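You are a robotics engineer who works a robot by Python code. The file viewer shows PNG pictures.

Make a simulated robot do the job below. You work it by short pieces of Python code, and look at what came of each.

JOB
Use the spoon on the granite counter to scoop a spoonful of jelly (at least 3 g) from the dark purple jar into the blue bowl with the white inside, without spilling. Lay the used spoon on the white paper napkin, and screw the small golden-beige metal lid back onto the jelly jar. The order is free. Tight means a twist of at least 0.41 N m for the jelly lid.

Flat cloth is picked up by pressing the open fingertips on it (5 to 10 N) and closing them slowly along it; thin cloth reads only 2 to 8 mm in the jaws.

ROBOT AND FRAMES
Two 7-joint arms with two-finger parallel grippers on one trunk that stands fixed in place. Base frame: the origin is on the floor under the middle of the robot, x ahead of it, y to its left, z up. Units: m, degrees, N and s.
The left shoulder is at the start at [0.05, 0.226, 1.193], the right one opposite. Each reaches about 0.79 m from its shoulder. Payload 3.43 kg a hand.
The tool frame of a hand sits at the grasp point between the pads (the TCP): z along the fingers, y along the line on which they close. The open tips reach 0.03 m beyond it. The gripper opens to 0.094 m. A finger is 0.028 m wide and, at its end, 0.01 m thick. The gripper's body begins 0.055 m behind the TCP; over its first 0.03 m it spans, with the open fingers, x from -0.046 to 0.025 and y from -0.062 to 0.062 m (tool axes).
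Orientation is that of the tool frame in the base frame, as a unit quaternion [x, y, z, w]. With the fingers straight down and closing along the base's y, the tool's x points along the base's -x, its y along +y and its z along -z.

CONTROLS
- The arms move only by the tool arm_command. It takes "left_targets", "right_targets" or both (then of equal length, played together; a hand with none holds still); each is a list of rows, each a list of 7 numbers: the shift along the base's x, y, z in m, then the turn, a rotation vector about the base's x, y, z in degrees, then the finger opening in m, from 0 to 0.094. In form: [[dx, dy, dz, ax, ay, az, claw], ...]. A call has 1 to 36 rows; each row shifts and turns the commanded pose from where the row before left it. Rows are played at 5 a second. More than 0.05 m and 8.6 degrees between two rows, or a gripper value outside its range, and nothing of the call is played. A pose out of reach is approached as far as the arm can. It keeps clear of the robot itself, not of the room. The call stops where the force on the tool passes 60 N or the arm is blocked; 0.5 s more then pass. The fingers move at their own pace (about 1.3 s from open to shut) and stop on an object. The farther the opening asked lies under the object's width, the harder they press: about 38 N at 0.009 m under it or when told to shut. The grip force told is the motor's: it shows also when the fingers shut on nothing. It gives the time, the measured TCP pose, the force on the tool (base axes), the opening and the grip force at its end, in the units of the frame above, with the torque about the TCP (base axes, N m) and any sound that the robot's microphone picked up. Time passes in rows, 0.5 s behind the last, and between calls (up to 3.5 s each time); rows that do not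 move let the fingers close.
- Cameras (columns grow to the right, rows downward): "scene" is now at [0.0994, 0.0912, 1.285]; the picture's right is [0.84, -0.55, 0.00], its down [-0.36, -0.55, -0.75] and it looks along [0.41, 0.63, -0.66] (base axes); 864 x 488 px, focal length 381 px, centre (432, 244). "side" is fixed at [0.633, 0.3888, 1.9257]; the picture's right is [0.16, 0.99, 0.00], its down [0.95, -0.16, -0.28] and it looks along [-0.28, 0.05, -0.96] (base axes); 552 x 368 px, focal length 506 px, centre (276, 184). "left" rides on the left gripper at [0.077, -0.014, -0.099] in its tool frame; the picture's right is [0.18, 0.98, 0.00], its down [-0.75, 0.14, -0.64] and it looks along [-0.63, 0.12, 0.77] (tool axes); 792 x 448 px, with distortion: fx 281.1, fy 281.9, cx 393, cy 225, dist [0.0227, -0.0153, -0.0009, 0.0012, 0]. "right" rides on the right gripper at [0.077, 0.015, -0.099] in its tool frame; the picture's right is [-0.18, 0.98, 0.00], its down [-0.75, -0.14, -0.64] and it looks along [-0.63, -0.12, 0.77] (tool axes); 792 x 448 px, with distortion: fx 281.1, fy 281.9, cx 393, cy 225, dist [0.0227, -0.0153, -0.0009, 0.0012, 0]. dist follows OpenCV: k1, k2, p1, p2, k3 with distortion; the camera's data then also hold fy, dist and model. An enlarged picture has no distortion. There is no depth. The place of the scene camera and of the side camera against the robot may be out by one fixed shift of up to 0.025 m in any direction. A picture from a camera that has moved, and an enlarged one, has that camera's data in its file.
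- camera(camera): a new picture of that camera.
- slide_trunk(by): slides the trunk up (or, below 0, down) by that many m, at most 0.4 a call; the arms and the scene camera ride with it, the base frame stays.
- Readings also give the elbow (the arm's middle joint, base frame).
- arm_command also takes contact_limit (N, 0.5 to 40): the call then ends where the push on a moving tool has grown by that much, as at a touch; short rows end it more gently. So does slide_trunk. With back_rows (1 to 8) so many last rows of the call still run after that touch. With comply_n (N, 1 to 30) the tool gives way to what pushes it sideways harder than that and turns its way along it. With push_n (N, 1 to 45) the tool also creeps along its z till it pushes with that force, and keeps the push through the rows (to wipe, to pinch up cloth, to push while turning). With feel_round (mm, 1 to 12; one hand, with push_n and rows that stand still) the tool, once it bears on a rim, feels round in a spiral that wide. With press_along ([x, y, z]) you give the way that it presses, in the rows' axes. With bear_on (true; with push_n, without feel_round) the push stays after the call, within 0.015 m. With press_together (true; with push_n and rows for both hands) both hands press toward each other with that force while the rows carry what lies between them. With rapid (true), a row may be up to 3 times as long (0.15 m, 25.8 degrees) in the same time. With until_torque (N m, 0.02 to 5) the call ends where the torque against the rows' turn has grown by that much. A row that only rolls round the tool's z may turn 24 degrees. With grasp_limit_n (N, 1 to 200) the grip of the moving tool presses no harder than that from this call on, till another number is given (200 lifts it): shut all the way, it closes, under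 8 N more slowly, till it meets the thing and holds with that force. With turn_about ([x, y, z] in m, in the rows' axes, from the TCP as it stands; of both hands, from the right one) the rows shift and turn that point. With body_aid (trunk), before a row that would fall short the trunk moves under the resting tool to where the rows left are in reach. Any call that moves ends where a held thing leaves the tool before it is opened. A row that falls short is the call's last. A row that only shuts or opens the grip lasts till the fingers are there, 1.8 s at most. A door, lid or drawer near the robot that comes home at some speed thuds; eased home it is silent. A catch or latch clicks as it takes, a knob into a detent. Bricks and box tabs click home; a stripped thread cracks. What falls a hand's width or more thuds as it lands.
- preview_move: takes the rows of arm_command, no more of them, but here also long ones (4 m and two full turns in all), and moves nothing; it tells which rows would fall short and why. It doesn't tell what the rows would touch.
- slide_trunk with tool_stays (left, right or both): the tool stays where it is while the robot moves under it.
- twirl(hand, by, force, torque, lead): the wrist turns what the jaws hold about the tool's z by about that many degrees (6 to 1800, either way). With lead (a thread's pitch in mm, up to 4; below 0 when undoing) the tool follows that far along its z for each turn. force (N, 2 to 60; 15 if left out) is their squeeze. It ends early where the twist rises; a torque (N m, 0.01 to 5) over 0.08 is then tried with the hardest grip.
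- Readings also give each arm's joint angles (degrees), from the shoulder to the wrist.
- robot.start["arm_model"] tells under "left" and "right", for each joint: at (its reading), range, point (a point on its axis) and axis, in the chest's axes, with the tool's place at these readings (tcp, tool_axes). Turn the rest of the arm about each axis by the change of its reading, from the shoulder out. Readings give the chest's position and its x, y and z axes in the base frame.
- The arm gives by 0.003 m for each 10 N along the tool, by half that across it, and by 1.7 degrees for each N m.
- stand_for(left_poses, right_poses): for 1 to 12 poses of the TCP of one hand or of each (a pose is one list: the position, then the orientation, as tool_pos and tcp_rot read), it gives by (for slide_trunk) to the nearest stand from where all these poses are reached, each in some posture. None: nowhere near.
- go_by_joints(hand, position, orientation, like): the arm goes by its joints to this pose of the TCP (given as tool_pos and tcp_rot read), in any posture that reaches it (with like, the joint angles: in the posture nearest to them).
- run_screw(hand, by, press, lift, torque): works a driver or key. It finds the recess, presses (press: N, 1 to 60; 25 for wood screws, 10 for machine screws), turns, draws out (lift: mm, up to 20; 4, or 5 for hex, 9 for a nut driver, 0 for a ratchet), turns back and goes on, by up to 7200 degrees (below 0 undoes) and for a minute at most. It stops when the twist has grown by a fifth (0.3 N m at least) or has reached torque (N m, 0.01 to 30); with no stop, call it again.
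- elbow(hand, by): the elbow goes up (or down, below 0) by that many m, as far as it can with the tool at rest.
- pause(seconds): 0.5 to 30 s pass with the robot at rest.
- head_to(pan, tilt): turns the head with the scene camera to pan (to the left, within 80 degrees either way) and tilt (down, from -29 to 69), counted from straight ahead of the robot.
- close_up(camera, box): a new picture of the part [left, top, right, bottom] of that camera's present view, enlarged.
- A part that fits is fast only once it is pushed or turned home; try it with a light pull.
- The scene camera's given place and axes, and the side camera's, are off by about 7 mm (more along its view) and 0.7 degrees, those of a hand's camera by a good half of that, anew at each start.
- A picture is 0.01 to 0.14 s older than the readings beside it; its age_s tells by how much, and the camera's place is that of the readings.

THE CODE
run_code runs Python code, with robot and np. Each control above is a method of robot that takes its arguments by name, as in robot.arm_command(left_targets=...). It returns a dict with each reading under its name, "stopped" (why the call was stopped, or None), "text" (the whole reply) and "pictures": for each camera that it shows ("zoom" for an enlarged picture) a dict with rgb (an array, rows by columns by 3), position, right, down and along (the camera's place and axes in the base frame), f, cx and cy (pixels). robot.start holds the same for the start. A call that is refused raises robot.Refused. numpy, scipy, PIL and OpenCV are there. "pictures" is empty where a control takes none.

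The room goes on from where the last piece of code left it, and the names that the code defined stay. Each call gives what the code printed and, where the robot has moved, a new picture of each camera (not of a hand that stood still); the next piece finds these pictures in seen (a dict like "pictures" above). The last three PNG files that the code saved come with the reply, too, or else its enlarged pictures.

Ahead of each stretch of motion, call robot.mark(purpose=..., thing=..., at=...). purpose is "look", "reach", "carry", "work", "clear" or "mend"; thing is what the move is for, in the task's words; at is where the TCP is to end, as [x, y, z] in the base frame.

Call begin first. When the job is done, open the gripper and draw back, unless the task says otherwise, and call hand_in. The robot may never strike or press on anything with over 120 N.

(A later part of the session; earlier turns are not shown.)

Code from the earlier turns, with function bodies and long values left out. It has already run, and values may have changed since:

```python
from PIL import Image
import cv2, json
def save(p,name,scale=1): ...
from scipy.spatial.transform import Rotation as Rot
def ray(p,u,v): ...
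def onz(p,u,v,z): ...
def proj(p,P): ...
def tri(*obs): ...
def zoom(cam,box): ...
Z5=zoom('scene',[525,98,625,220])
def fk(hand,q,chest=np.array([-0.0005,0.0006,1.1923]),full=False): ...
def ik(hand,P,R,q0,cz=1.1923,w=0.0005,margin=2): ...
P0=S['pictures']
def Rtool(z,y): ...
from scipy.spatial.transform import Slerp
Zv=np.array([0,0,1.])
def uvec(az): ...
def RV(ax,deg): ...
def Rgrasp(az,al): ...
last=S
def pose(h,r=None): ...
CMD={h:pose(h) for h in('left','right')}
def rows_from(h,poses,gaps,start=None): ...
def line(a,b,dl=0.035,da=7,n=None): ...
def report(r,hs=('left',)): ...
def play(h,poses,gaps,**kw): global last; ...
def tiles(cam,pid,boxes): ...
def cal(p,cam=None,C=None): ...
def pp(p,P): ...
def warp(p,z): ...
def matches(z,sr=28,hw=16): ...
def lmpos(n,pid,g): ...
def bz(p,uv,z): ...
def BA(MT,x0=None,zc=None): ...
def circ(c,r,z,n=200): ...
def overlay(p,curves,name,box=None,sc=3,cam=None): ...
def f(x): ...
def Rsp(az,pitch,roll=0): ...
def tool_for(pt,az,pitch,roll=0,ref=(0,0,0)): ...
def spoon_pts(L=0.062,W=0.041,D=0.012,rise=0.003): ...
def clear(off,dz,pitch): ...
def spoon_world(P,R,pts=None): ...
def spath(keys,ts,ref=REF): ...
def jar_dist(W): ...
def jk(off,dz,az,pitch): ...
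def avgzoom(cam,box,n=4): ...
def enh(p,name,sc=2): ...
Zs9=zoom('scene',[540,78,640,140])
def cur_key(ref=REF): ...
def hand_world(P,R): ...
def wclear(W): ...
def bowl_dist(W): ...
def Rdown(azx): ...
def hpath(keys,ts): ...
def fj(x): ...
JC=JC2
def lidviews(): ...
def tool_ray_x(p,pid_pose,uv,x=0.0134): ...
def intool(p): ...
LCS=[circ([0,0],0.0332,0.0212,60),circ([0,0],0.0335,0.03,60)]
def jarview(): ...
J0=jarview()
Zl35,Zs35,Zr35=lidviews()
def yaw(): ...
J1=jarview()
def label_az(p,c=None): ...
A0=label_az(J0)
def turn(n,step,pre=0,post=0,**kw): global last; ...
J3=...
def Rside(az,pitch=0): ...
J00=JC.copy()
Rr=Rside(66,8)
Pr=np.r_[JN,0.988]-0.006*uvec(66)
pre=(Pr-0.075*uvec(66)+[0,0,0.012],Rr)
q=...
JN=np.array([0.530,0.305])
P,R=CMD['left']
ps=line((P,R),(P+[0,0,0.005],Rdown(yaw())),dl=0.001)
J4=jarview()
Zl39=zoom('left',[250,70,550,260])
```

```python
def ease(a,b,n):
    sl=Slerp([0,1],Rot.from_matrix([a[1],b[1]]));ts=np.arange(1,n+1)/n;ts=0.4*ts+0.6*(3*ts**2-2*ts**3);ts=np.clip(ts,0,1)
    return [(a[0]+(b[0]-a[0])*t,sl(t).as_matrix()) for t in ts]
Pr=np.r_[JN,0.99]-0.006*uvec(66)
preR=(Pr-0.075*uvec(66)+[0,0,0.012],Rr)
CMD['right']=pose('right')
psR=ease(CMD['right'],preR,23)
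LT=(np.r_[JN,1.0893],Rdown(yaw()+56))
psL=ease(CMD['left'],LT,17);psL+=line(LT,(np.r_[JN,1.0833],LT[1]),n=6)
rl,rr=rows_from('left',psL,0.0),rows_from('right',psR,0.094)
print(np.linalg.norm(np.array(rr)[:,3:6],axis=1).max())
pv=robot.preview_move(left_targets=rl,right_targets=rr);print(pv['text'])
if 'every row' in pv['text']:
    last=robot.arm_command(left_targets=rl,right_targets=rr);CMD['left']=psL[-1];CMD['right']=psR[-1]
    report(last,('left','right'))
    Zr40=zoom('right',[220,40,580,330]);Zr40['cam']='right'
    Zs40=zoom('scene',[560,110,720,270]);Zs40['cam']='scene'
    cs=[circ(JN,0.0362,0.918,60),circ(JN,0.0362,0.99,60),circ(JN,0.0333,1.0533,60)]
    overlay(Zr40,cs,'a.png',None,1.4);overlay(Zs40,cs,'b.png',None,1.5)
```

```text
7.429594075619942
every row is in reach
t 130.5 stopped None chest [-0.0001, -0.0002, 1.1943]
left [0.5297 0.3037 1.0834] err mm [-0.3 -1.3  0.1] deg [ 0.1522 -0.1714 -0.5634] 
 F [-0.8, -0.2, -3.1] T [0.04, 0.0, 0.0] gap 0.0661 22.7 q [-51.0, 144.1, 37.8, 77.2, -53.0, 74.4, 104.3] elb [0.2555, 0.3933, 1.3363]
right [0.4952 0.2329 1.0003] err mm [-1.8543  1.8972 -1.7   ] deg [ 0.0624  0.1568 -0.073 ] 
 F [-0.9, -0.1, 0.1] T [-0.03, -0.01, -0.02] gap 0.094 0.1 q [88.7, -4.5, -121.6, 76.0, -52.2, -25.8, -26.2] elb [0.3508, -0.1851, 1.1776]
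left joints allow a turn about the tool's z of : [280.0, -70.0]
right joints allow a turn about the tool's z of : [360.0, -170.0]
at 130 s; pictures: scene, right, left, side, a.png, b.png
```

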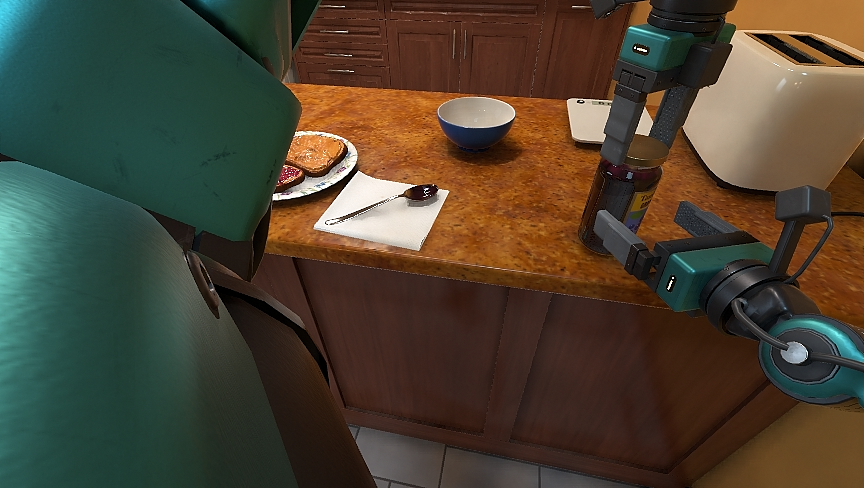

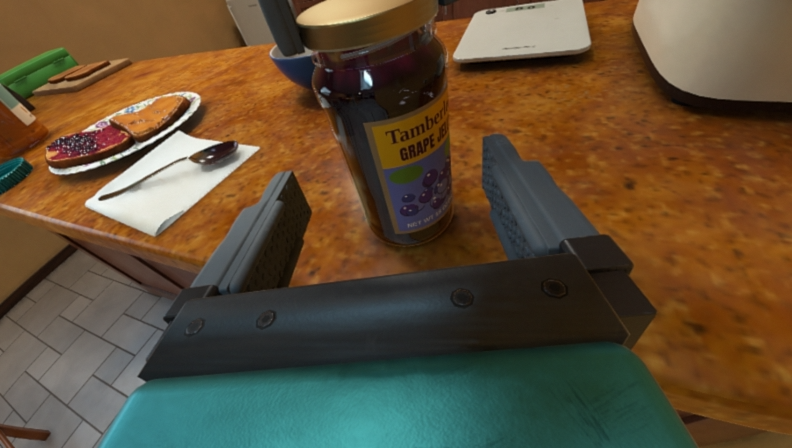

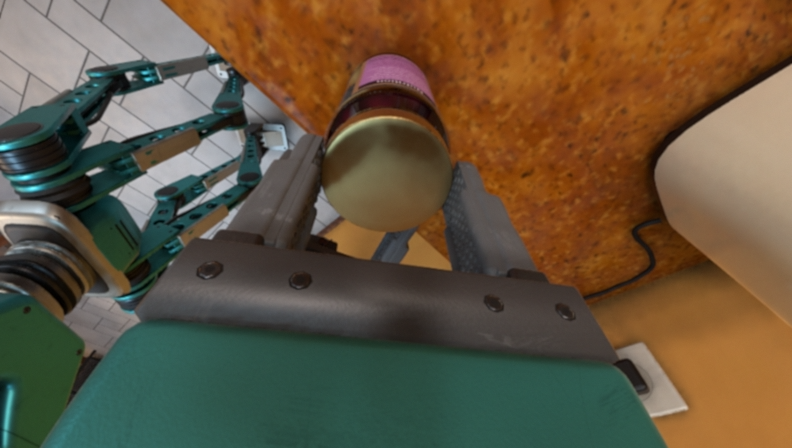

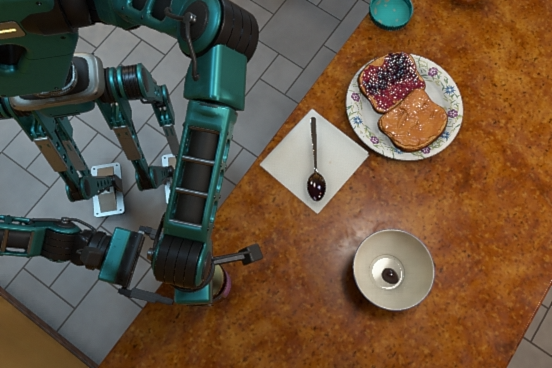

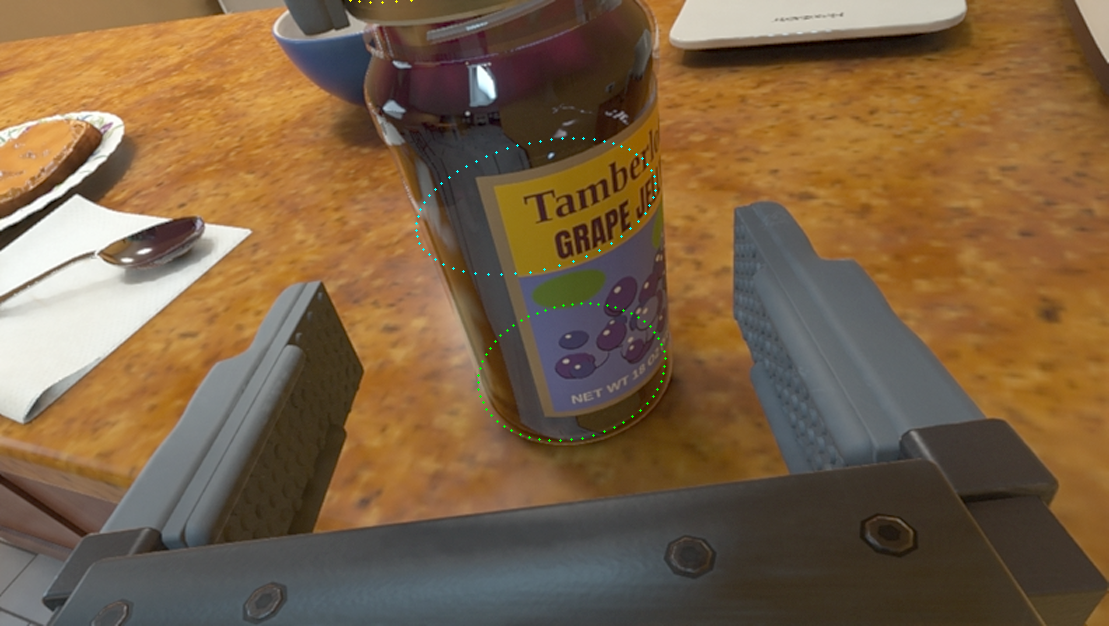

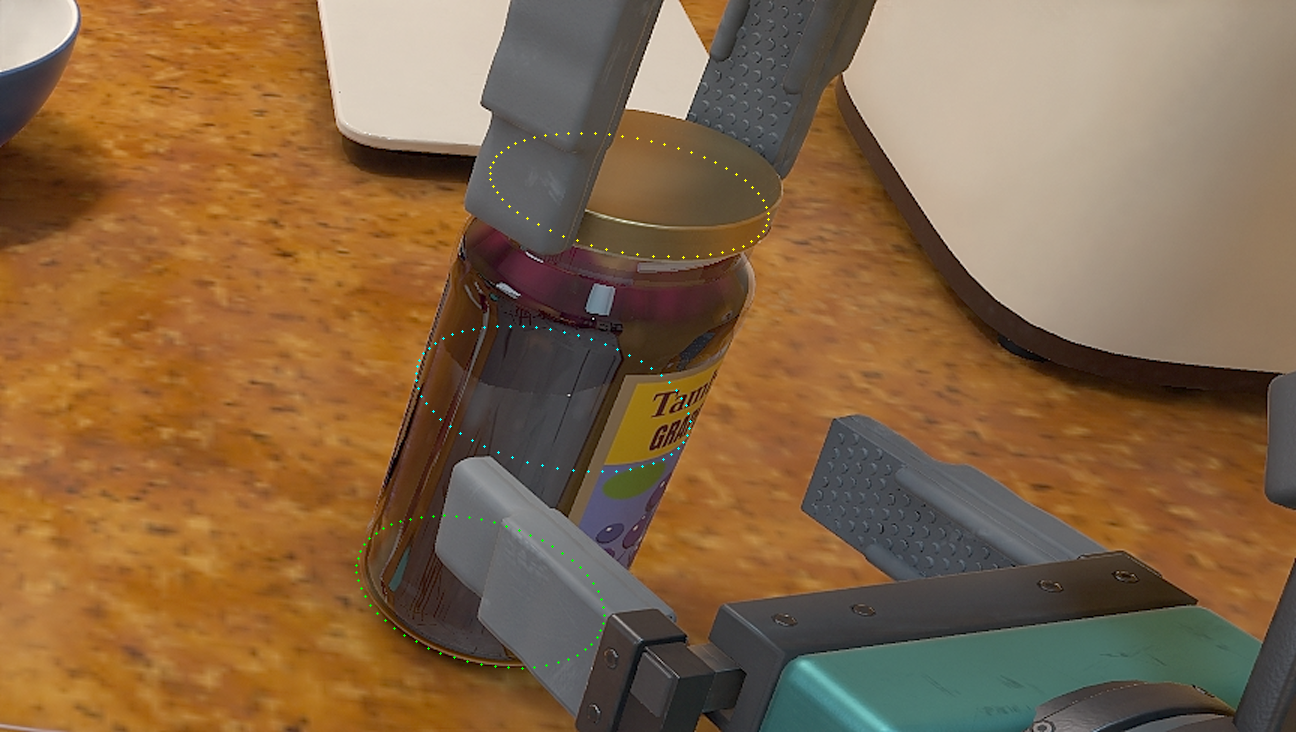

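```python
Pr2=Pr+0.0007*Rr[:,1]
robot.mark(purpose='reach',thing='jelly jar',at=Pr2.tolist())
psR=ease(CMD['right'],(Pr2,Rr),7)
psL=line(CMD['left'],(CMD['left'][0]-[0,0,0.001],CMD['left'][1]),n=7)
rl,rr=rows_from('left',psL,0.0),rows_from('right',psR,0.094)
pv=robot.preview_move(left_targets=rl,right_targets=rr);print(pv['text'])
if 'every row' in pv['text']:
    last=robot.arm_command(left_targets=rl,right_targets=rr);CMD['left']=psL[-1];CMD['right']=psR[-1]
    report(last,('left','right'))
    if not last['stopped'] and np.linalg.norm(pose('right')[0]-Pr2)<0.005:
        last=robot.arm_command(right_targets=[[0,0,0,0,0,0,0.0]]*2);report(last,('left','right'))
    def jarview2():
        b=zoom('scene',[560,115,720,265]);b['cam']='scene';return b
    K0=jarview2();overlay(K0,[],'b.png',None,1.5);print(label_az(K0,JN))
    print(robot.preview_move(left_targets=[[0,0,-0.0003,0,0,-20,0]]*13)['text'])
```

```text
every row is in reach
t 132.3 stopped None chest [-0.0001, -0.0002, 1.1943]
left [0.5296 0.3037 1.0834] err mm [-0.4 -1.3  1.1] deg [ 0.1522 -0.1714 -0.5634] 
 F [-0.6, 0.9, -3.2] T [0.05, -0.01, 0.04] gap 0.0661 22.8 q [-51.0, 144.1, 37.8, 77.3, -53.0, 74.4, 104.3] elb [0.2555, 0.3933, 1.3363]
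right [0.529  0.3007 0.9893] err mm [ 0.8009  1.466  -0.7   ] deg [ 0.0153  0.2294 -0.0321] 
 F [0.1, 0.4, 0.9] T [0.0, -0.02, -0.01] gap 0.094 0.1 q [78.9, -18.7, -116.0, 47.0, -80.8, -15.4, -1.2] elb [0.3238, -0.1085, 1.1286]
left joints allow a turn about the tool's z of : [280.0, -70.0]
right joints allow a turn about the tool's z of : [170.0, -170.0]
t 133.5 stopped None chest [0.0001, -0.0002, 1.1943]
left [0.5292 0.3037 1.0835] err mm [-0.8 -1.3  1.2] deg [-0.0857 -0.0761 -0.5634] 
 F [-1.8, 0.3, -2.0] T [-0.03, 0.01, -0.04] gap 0.0661 23.7 q [-51.0, 144.0, 37.8, 77.3, -52.8, 74.5, 104.2] elb [0.2559, 0.3943, 1.3382]
right [0.5291 0.3003 0.989 ] err mm [ 0.9009  1.066  -1.    ] deg [ 0.1254  0.1978 -0.1455] 
 F [2.9, -0.2, -0.2] T [0.09, 0.17, 0.03] gap 0.0771 37.9 q [78.8, -18.5, -115.7, 47.2, -79.9, -15.3, -2.5] elb [0.3247, -0.1091, 1.1297]
left_mean force : [-1.46, 0.35, -2.62]
right_mean force : [1.5, 0.01, -0.02]
right joints allow a turn about the tool's z of : [170.0, -170.0]
None
every row is in reach
at 134 s; pictures: scene, right, side, b.png
```

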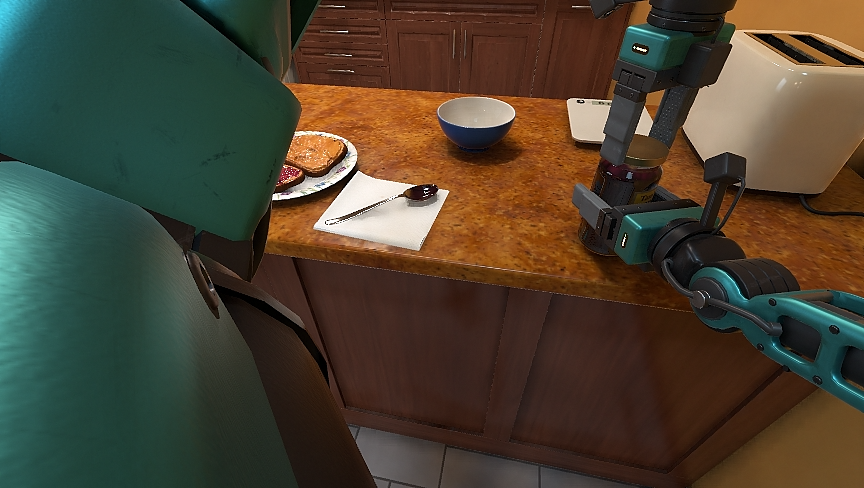

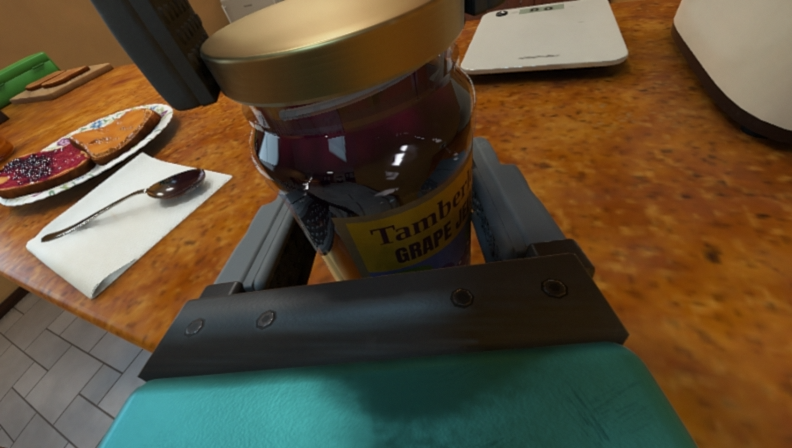

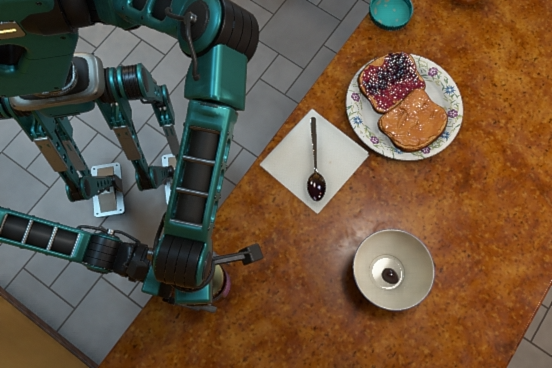

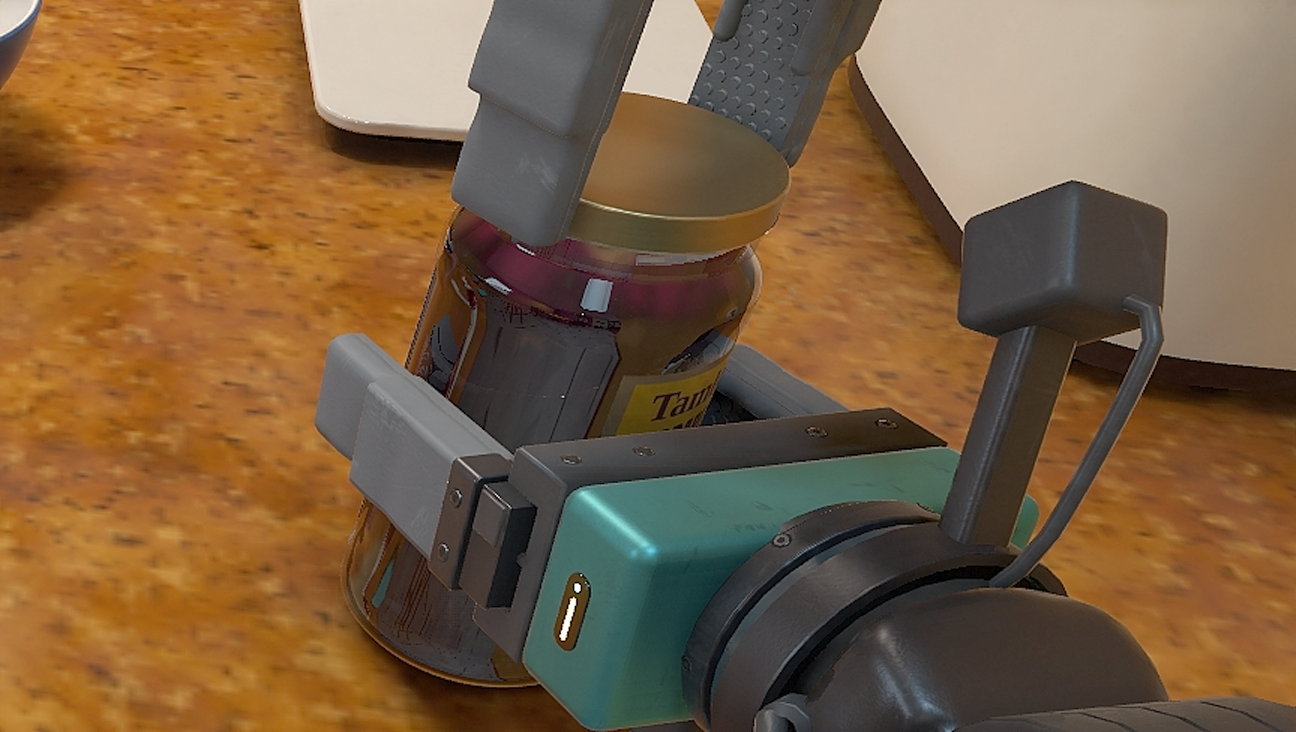

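```python
robot.mark(purpose='work',thing='screw the lid onto the jelly jar',at=[*JN.tolist(),1.079])
RZ0=zoom('right',[190,0,520,280]);RZ0['cam']='right'
turn(32,8,push_n=3,until_torque=0.38,grasp_limit_n=30)
print(last['right_ft_force'],last['right_ft_torque'])
K1=jarview2();RZ1=zoom('right',[190,0,520,280]);RZ1['cam']='right';Zl41=zoom('left',[250,70,550,260])
overlay(K1,[],'b.png',None,1.5);overlay(intool(Zl41),LCS,'a.png',None,1.2)
Image.fromarray(np.hstack([np.asarray(RZ0['rgb'])[:,130:660],np.asarray(RZ1['rgb'])[:,130:660]]).astype(np.uint8)).resize((1590,670)).save('c.png')
```

```text
t 134.6 stopped stopped in row 3 (left hand): the torque grew by the amount asked; the commanded pose is now the measured one chest [0.0001, -0.0002, 1.1943]
left [0.5299 0.3038 1.0833] err mm [-0.1 -1.2  0. ] deg [ 0.0259  0.16   -0.    ] 
 F [-2.7, -0.8, -4.2] T [-0.12, 0.05, -0.38] gap 0.0661 23.6 q [-51.5, 143.9, 38.6, 76.8, -53.3, 75.2, 93.3] elb [0.2587, 0.3962, 1.3376]
left joints allow a turn about the tool's z of : [270.0, -80.0]
stopped in row 3 (left hand) : the torque grew by the amount asked; the commanded pose is now the measured one
turned 11.011532127709856 yaw 71.60824797481288
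[3.7, -0.7, -0.5] [-0.01, 0.13, 0.37]
at 135 s; pictures: scene, left, side, b.png, a.png, c.png
```

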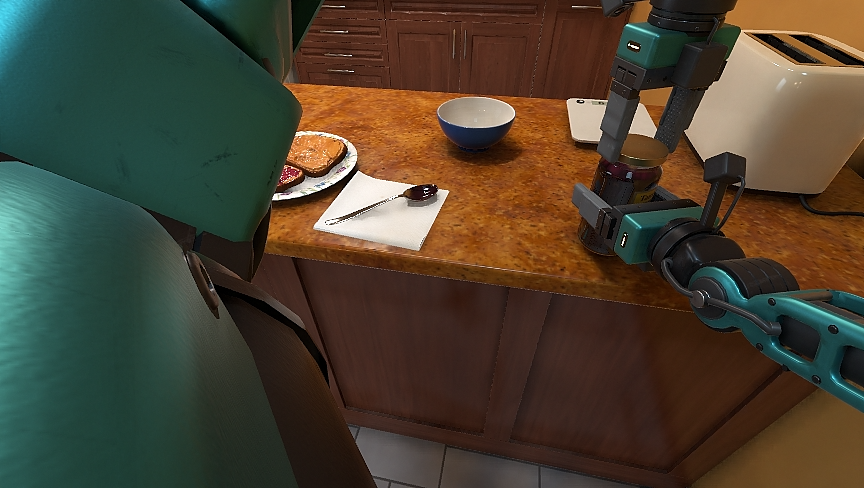

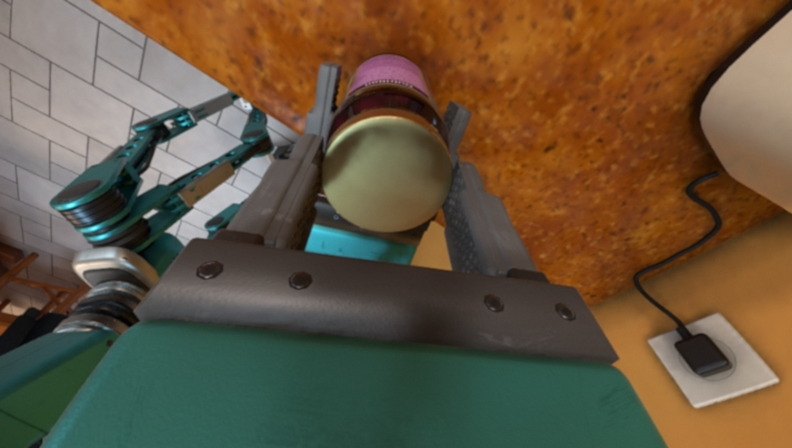

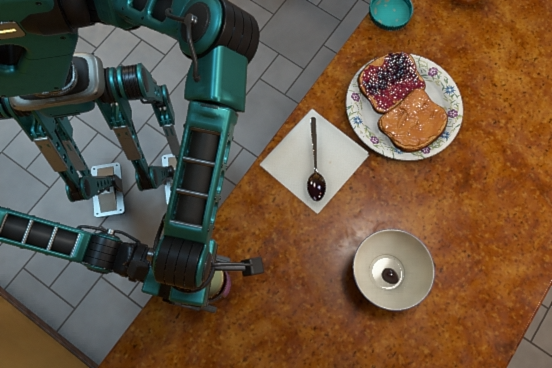

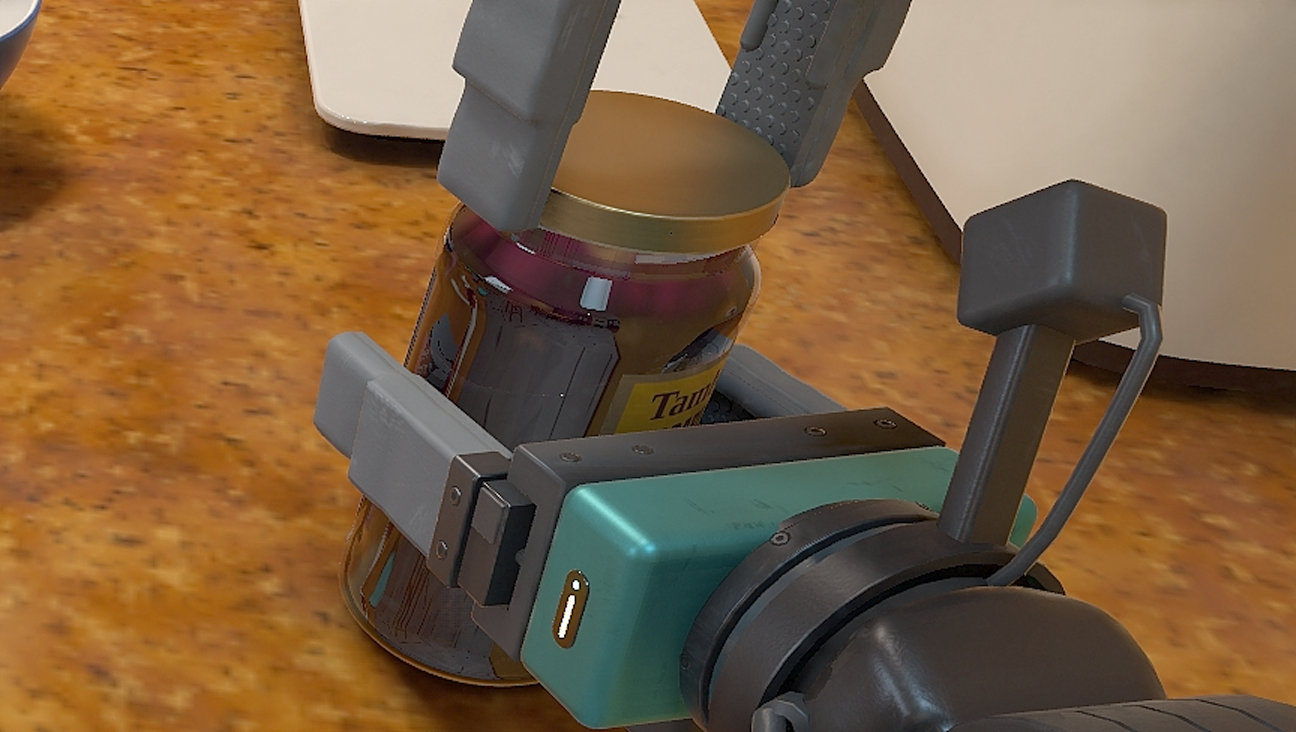

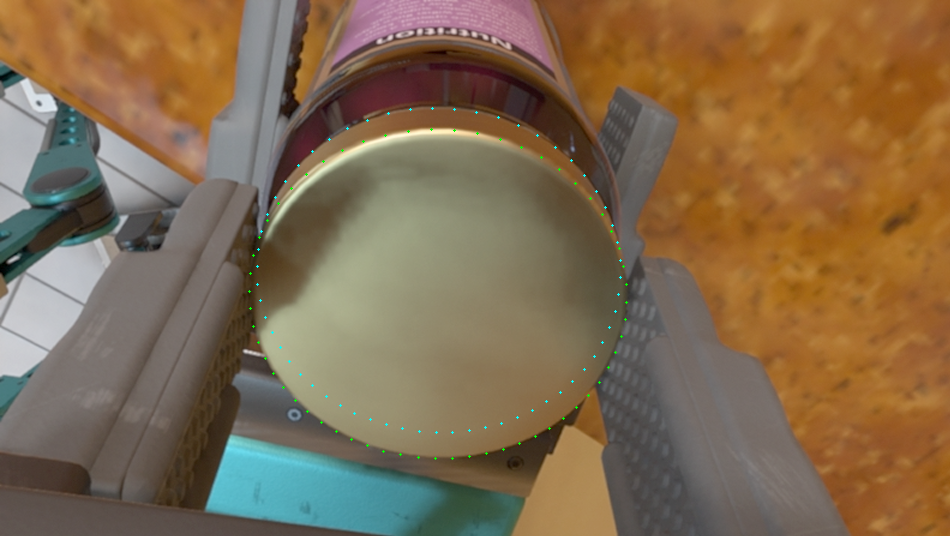

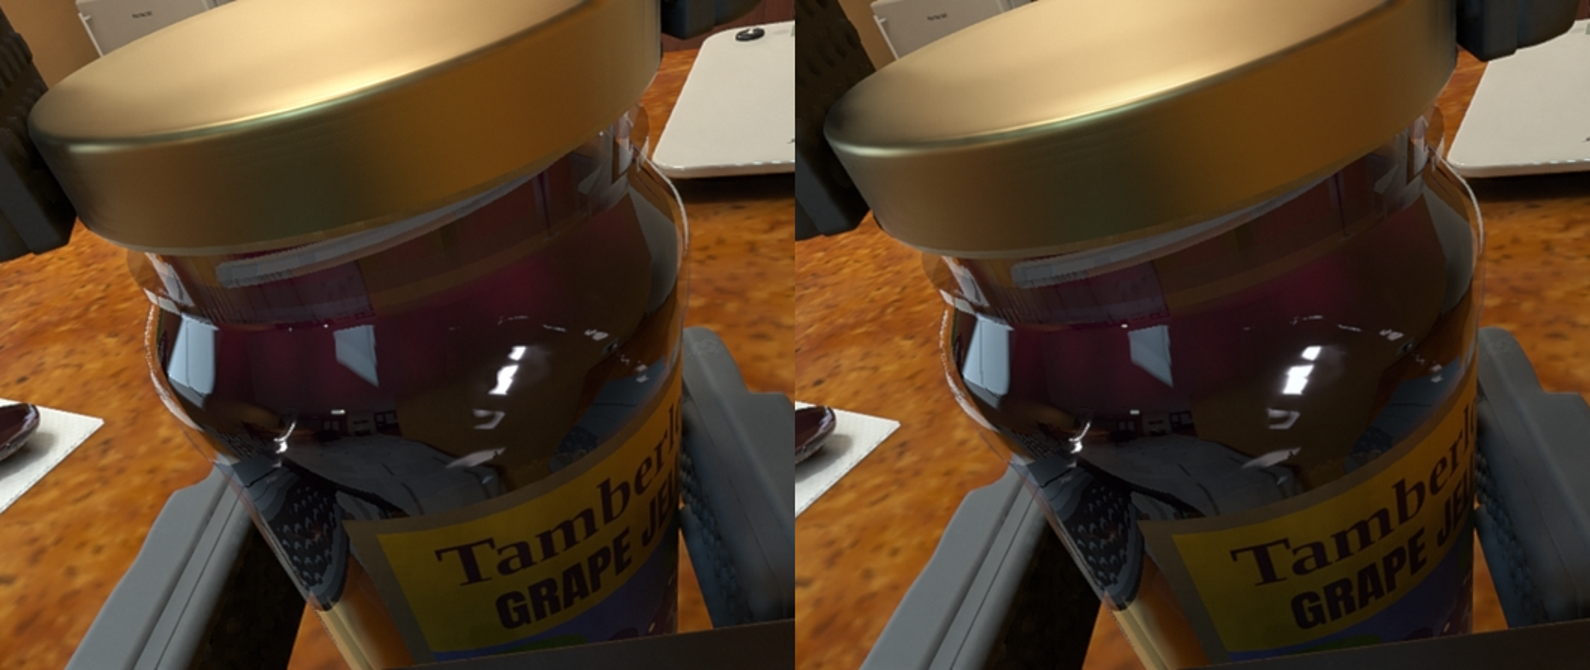

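```python
from scipy.ndimage import map_coordinates
def unwrap(p,c,r,azs,zs):
    A,Zz=np.meshgrid(np.radians(azs),zs);W=np.stack([c[0]+r*np.cos(A),c[1]+r*np.sin(A),Zz],-1)
    uv=pp(cal(p),W).astype(np.float32);im=cv2.remap(np.asarray(p['rgb']).astype(np.uint8),uv[...,0],uv[...,1],cv2.INTER_CUBIC)
    return (255*(im/255.)**0.7).astype(np.uint8)
zs=np.arange(1.068,1.028,-0.0001);azs=np.arange(140,290,0.4)
ims=[unwrap(p,J00,0.0333,azs,zs) for p in(Zs35,J1,J3)]+[unwrap(Z5,J00,0.0315,azs,zs)]
im=np.hstack(ims)
for z in np.arange(1.065,1.029,-0.005):im[int(round((1.068-z)*1e4)),::6]=[0,255,0]
Image.fromarray(im).save('a.png')
im=np.vstack([unwrap(p,JN,0.0333,np.arange(185,305,0.1),zs) for p in(RZ0,RZ1)])
for z in np.arange(1.065,0.989,-0.005):im[int(round((1.068-z)*1e4)),::6]=[0,255,0]
Image.fromarray(im).save('b.png')
overlay(Zs9,[],'c.png',[180,200,620,488],3.4)
```

```text
at 135 s; pictures: a.png, b.png, c.png
```

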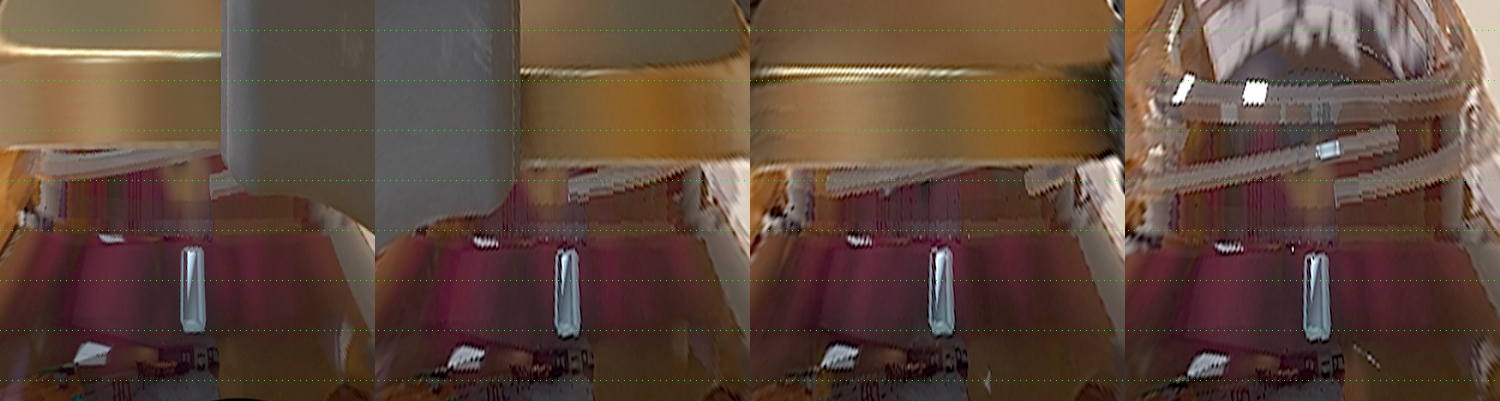

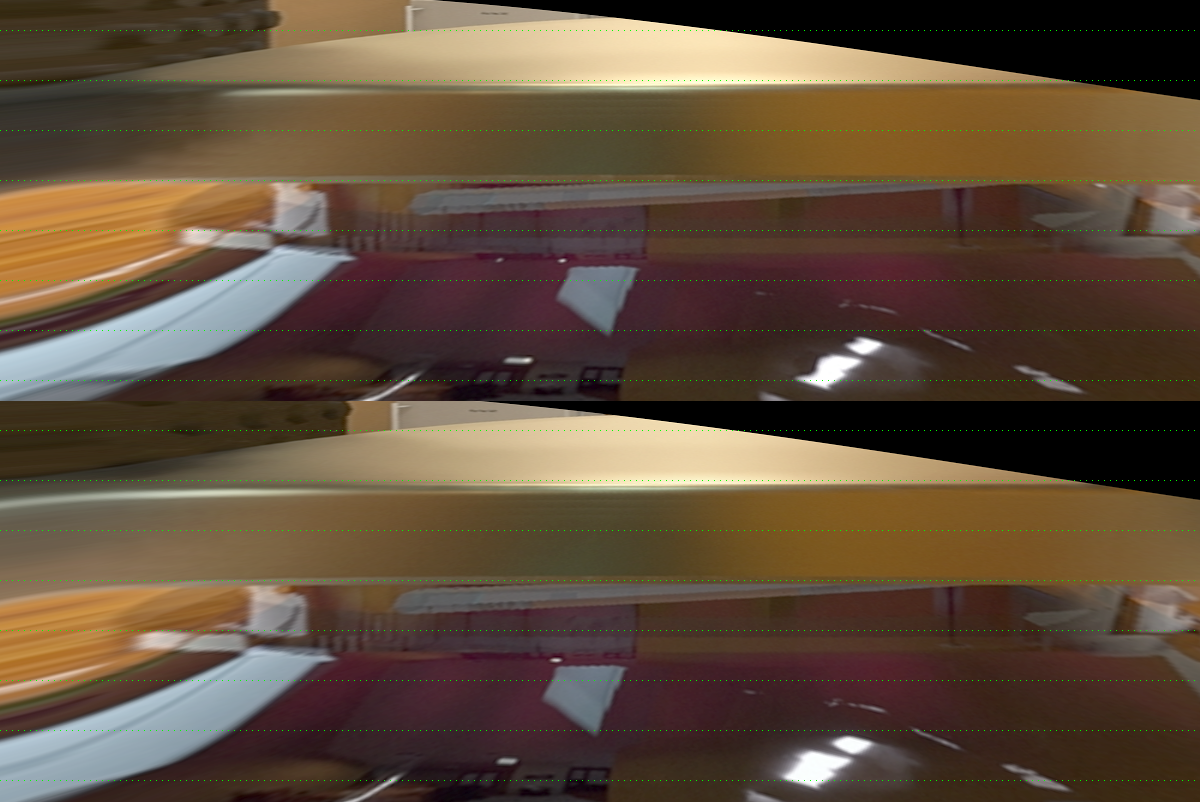

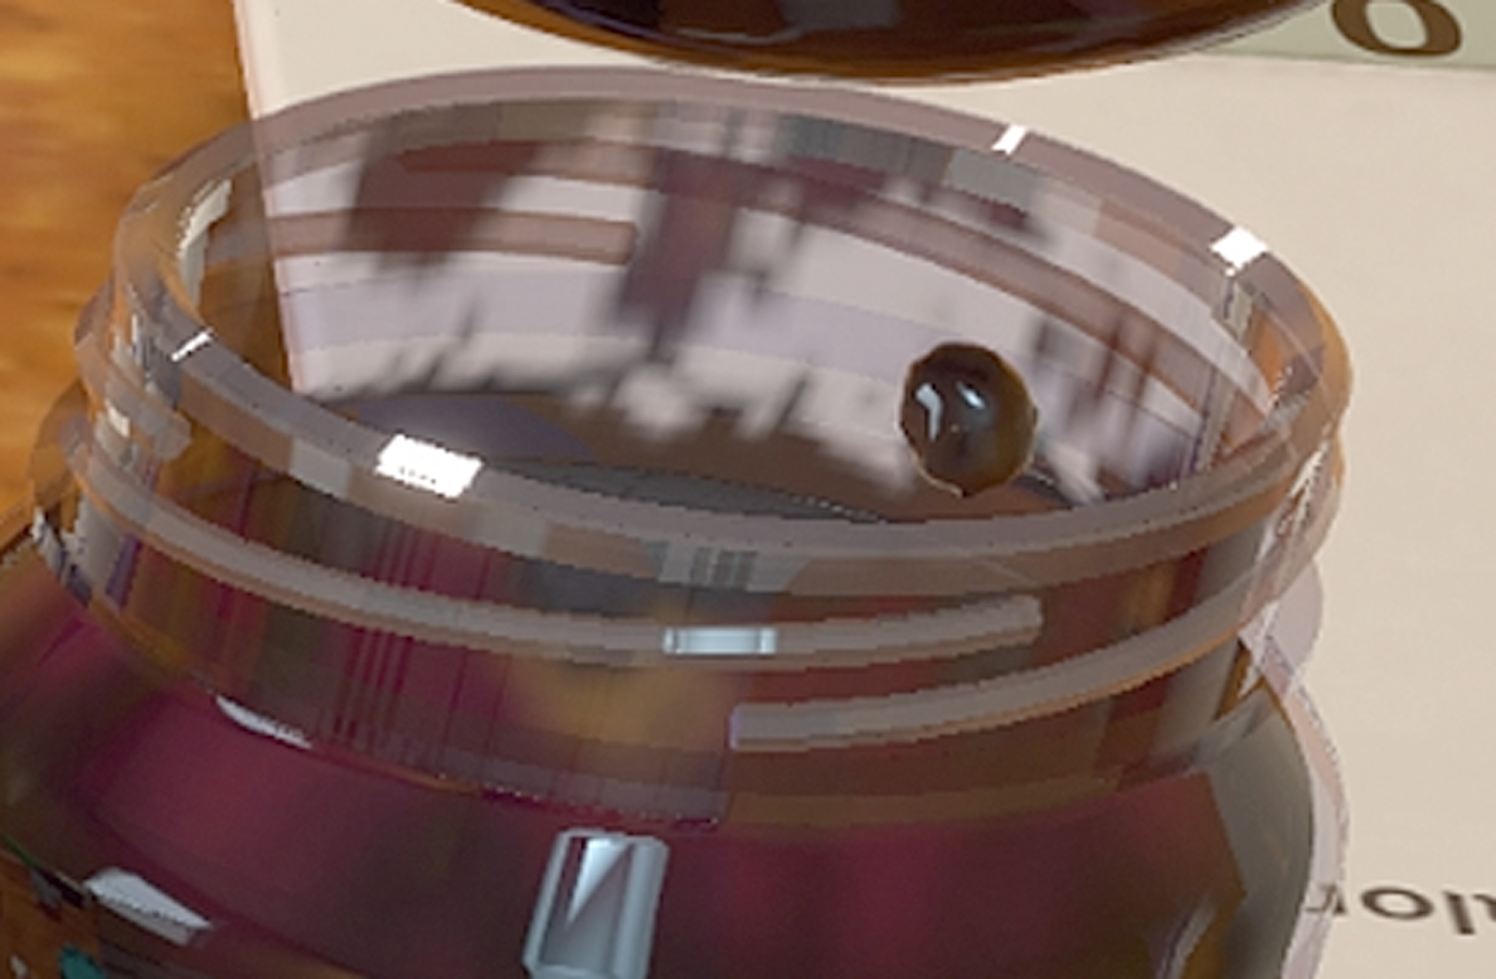

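```python
y_0=yaw()
last=robot.arm_command(left_targets=[[0,0,-0.0003,0,0,-1.5,0.0]]*5,grasp_limit_n=34,until_torque=1.3)
print(round(y_0-yaw(),1),last['stopped'],last['left_ft_torque'],last['right_ft_torque'],last['left_ft_force'],last['left_finger_force'])
for i in range(5):
    if last['stopped'] or last['left_ft_torque'][2]>0.6: break
    last=robot.arm_command(left_targets=[[0,0,0,0,0,-1.0,0.0]]*3)
    print(round(y_0-yaw(),1),last['stopped'],last['left_ft_torque'],last['right_ft_torque'],last['left_ft_force'],last['left_finger_force'],[ (k,last[k]) for k in last if 'sound' in k or 'heard' in k])
print(last['text'])
RZ2=zoom('right',[190,0,520,280]);RZ2['cam']='right';Zl42=zoom('left',[250,70,550,260])
overlay(intool(Zl42),LCS,'a.png',None,1.2)
Image.fromarray(np.hstack([np.asarray(RZ1['rgb'])[:,130:660],np.asarray(RZ2['rgb'])[:,130:660]]).astype(np.uint8)).resize((1590,670)).save('c.png')
```

```text
5.5 None [0.01, 0.05, 0.47] [0.03, -0.1, -0.5] [2.0, 1.5, -4.6] 30.1
8.1 None [-0.06, -0.2, 0.8] [0.03, -0.11, -0.81] [4.5, 1.9, -4.2] 30.5 []
time_s: 136.8
left_tool_pos: [0.5316, 0.3042, 1.0821]
left_tcp_rot: [0.85, 0.526, 0.004, 0.001]
left_ft_force: [4.5, 1.9, -4.2]
left_ft_torque: [-0.06, -0.2, 0.8]
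left_finger_gap: 0.0658
left_finger_force: 30.5
left_joint angles: [-51.9, 143.5, 39.4, 76.8, -54.4, 75.0, 85.5]
left_elbow: [0.2569, 0.3977, 1.3344]
right_tool_pos: [0.532, 0.3024, 0.9886]
right_tcp_rot: [0.639, 0.398, 0.557, -0.35]
right_ft_force: [-4.0, -1.3, 2.7]
right_ft_torque: [0.03, -0.11, -0.81]
right_finger_gap: 0.0772
right_finger_force: 38.1
right_joint angles: [77.7, -19.2, -114.4, 46.0, -74.3, -15.1, -9.1]
right_elbow: [0.3248, -0.1058, 1.1264]
left joints allow a turn about the tool's z of: [260.0, -90.0]
trunk travel left (down, up): [-0.22, 0.046]
chest position: [-0.0002, -0.0004, 1.1943]
chest axes: [[1.0, 0.0, -0.0001], [0.0, 1.0, 0.0], [0.0001, 0.0, 1.0]]
head pan, tilt: [56.9, 41.5]
at 137 s; pictures: scene, right, left, side, a.png, c.png
```

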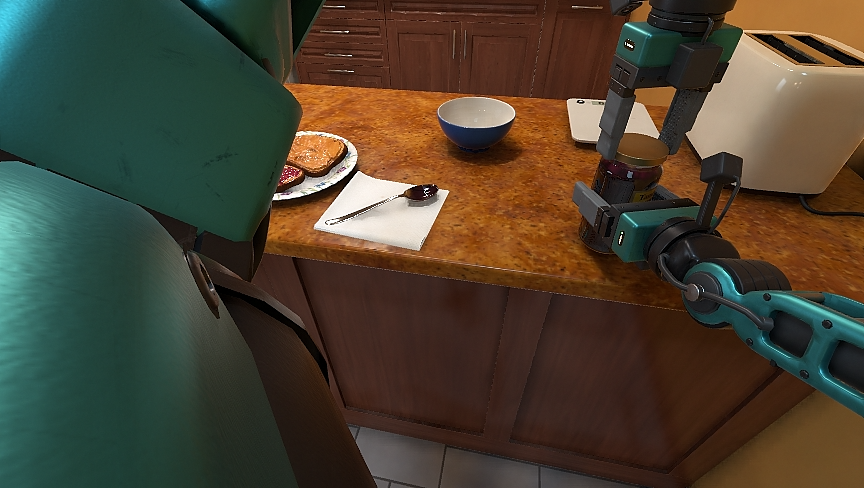

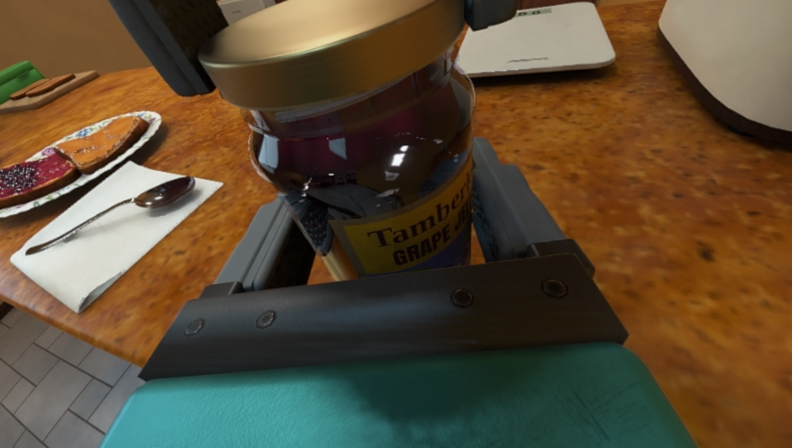

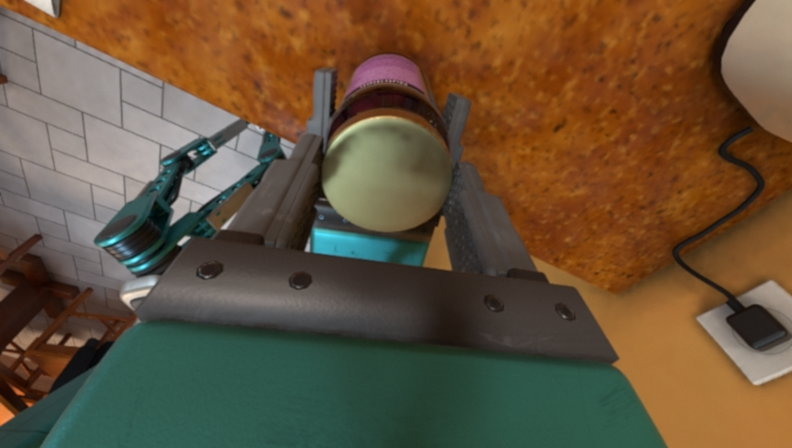

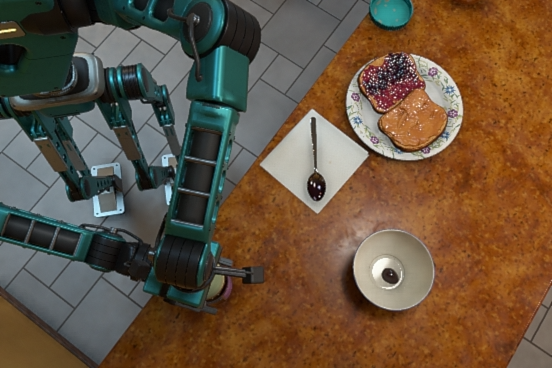

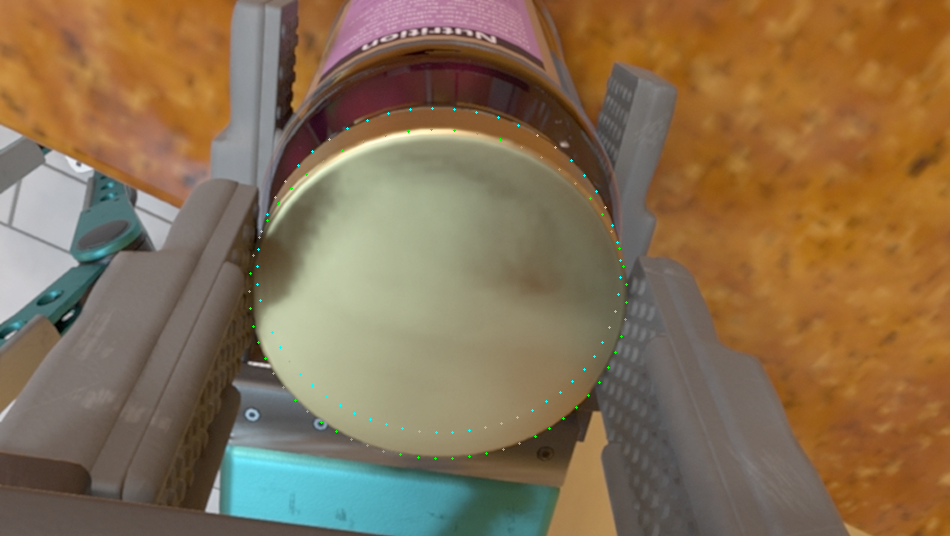

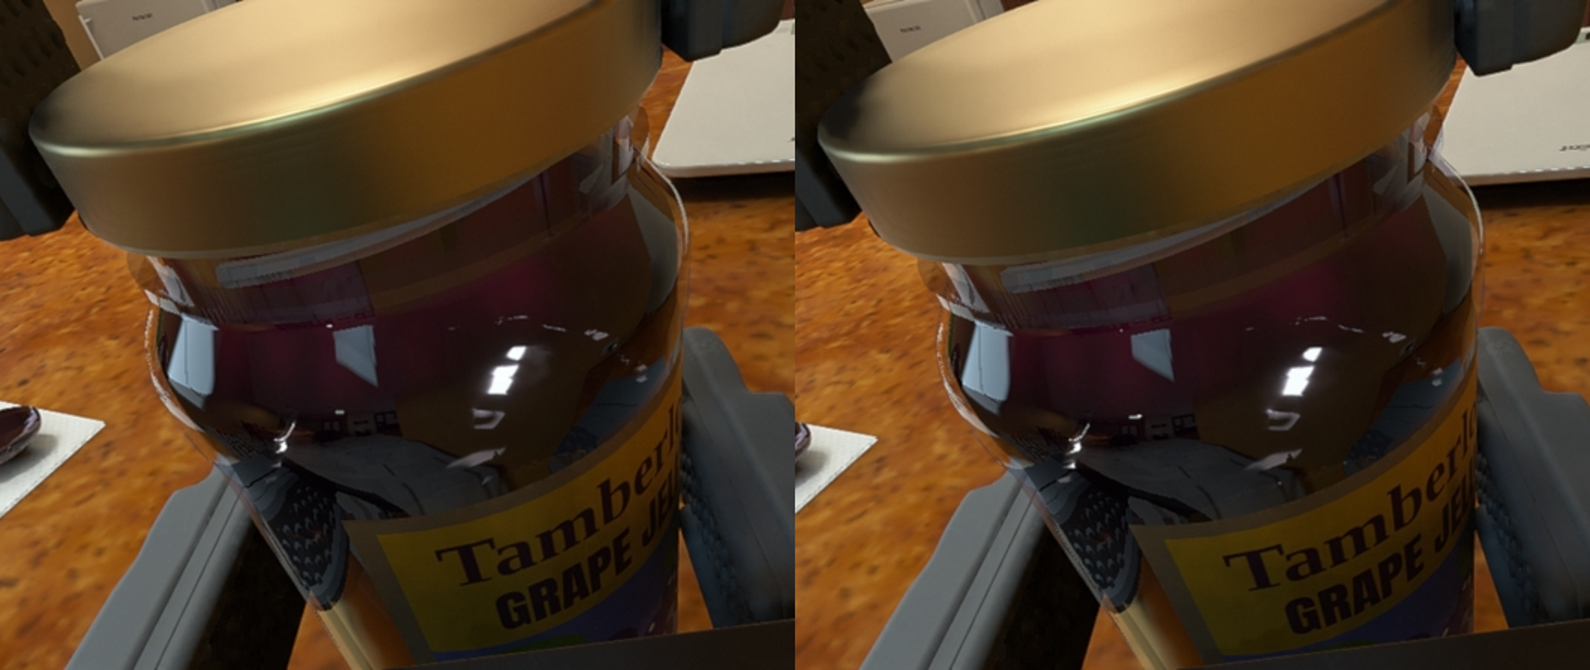

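```python
CMD['left']=(np.r_[JN,1.0824],Rdown(yaw()-1.2))
robot.mark(purpose='clear',thing='jelly jar',at=(Pr2-0.15*uvec(66)+[0,0,0.05]).tolist())
last=robot.arm_command(right_targets=[[0,0,0,0,0,0,0.094]]);report(last,('left','right'))
CMD['left']=(np.r_[JN,1.0824],pose('left')[1])
if last['right_finger_gap']>0.09 and not last['stopped']:
    P,R=CMD['left'];up=(P+[0,0,0.006],R)
    LT=(np.r_[J00,1.0884],Rdown(yaw()+5))
    psL=line((P,R),up,n=4)+ease(up,LT,12)+line(LT,(np.r_[J00,1.0815],LT[1]),n=6)
    psR=ease(CMD['right'],(Pr2-0.15*uvec(66)+[0,0,0.04],Rr),10);psR+=[psR[-1]]*(len(psL)-len(psR))
    rl,rr=rows_from('left',psL,0.0),rows_from('right',psR,0.094)
    pv=robot.preview_move(left_targets=rl,right_targets=rr);print(pv['text'])
    if 'every row' in pv['text']:
        robot.mark(purpose='carry',thing='closed jelly jar back to its place',at=psL[-1][0].tolist())
        last=robot.arm_command(left_targets=rl,right_targets=rr,grasp_limit_n=26);CMD['left']=psL[-1];CMD['right']=psR[-1]
        report(last,('left','right'))
        J5=jarview();print(label_az(J5),A0)
        Image.fromarray(np.hstack([np.asarray(J0['rgb'])[:,250:650],np.asarray(J5['rgb'])[:,250:650]]).astype(np.uint8)).resize((1400,854)).save('b.png')
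```

```text
t 137.7 stopped None chest [-0.0, -0.0002, 1.1943]
left [0.5309 0.3043 1.0828] err mm [ 0.9 -0.7  0.4] deg [ 0.0797 -0.3534 -0.4524] 
 F [1.6, 0.6, -2.7] T [-0.05, -0.14, 0.02] gap 0.0658 30.1 q [-51.9, 143.4, 39.6, 77.1, -54.5, 75.2, 84.1] elb [0.2585, 0.3955, 1.3344]
right [0.5317 0.3037 0.989 ] err mm [ 3.5009  4.466  -1.    ] deg [ 0.4861 -0.1511 -2.3643] 
 F [-0.7, 0.0, 0.5] T [-0.01, 0.0, -0.01] gap 0.0941 0.1 q [77.5, -19.3, -114.3, 46.0, -73.4, -15.3, -10.3] elb [0.3206, -0.1086, 1.1256]
left_mean force : [2.58, 1.62, -3.59]
right_mean force : [-2.56, -1.66, 1.28]
right joints allow a turn about the tool's z of : [170.0, -170.0]
every row is in reach
t 142.4 stopped None chest [0.0001, -0.0007, 1.1912]
left [0.5586 0.4036 1.0816] err mm [-0.2475 -0.7932  0.1   ] deg [-0.1588  0.0325  0.0537] 
 F [0.1, -0.6, 0.2] T [0.01, -0.08, 0.0] gap 0.066 23.2 q [-58.0, 141.8, 37.4, 56.2, -51.6, 80.8, 69.9] elb [0.2666, 0.4041, 1.3071]
right [0.4677 0.1632 1.0287] err mm [ 0.5114  0.9978 -1.3   ] deg [-0.0009  0.1919 -0.615 ] 
 F [-0.5, -0.1, -0.7] T [0.03, 0.01, -0.02] gap 0.0941 0.0 q [95.6, 8.7, -122.4, 97.1, -44.2, -30.7, -36.0] elb [0.3529, -0.258, 1.2106]
left joints allow a turn about the tool's z of : [240.0, -100.0]
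right joints allow a turn about the tool's z of : [340.0, -160.0]
236.0 237.5
at 142 s; pictures: scene, right, left, side, b.png
```

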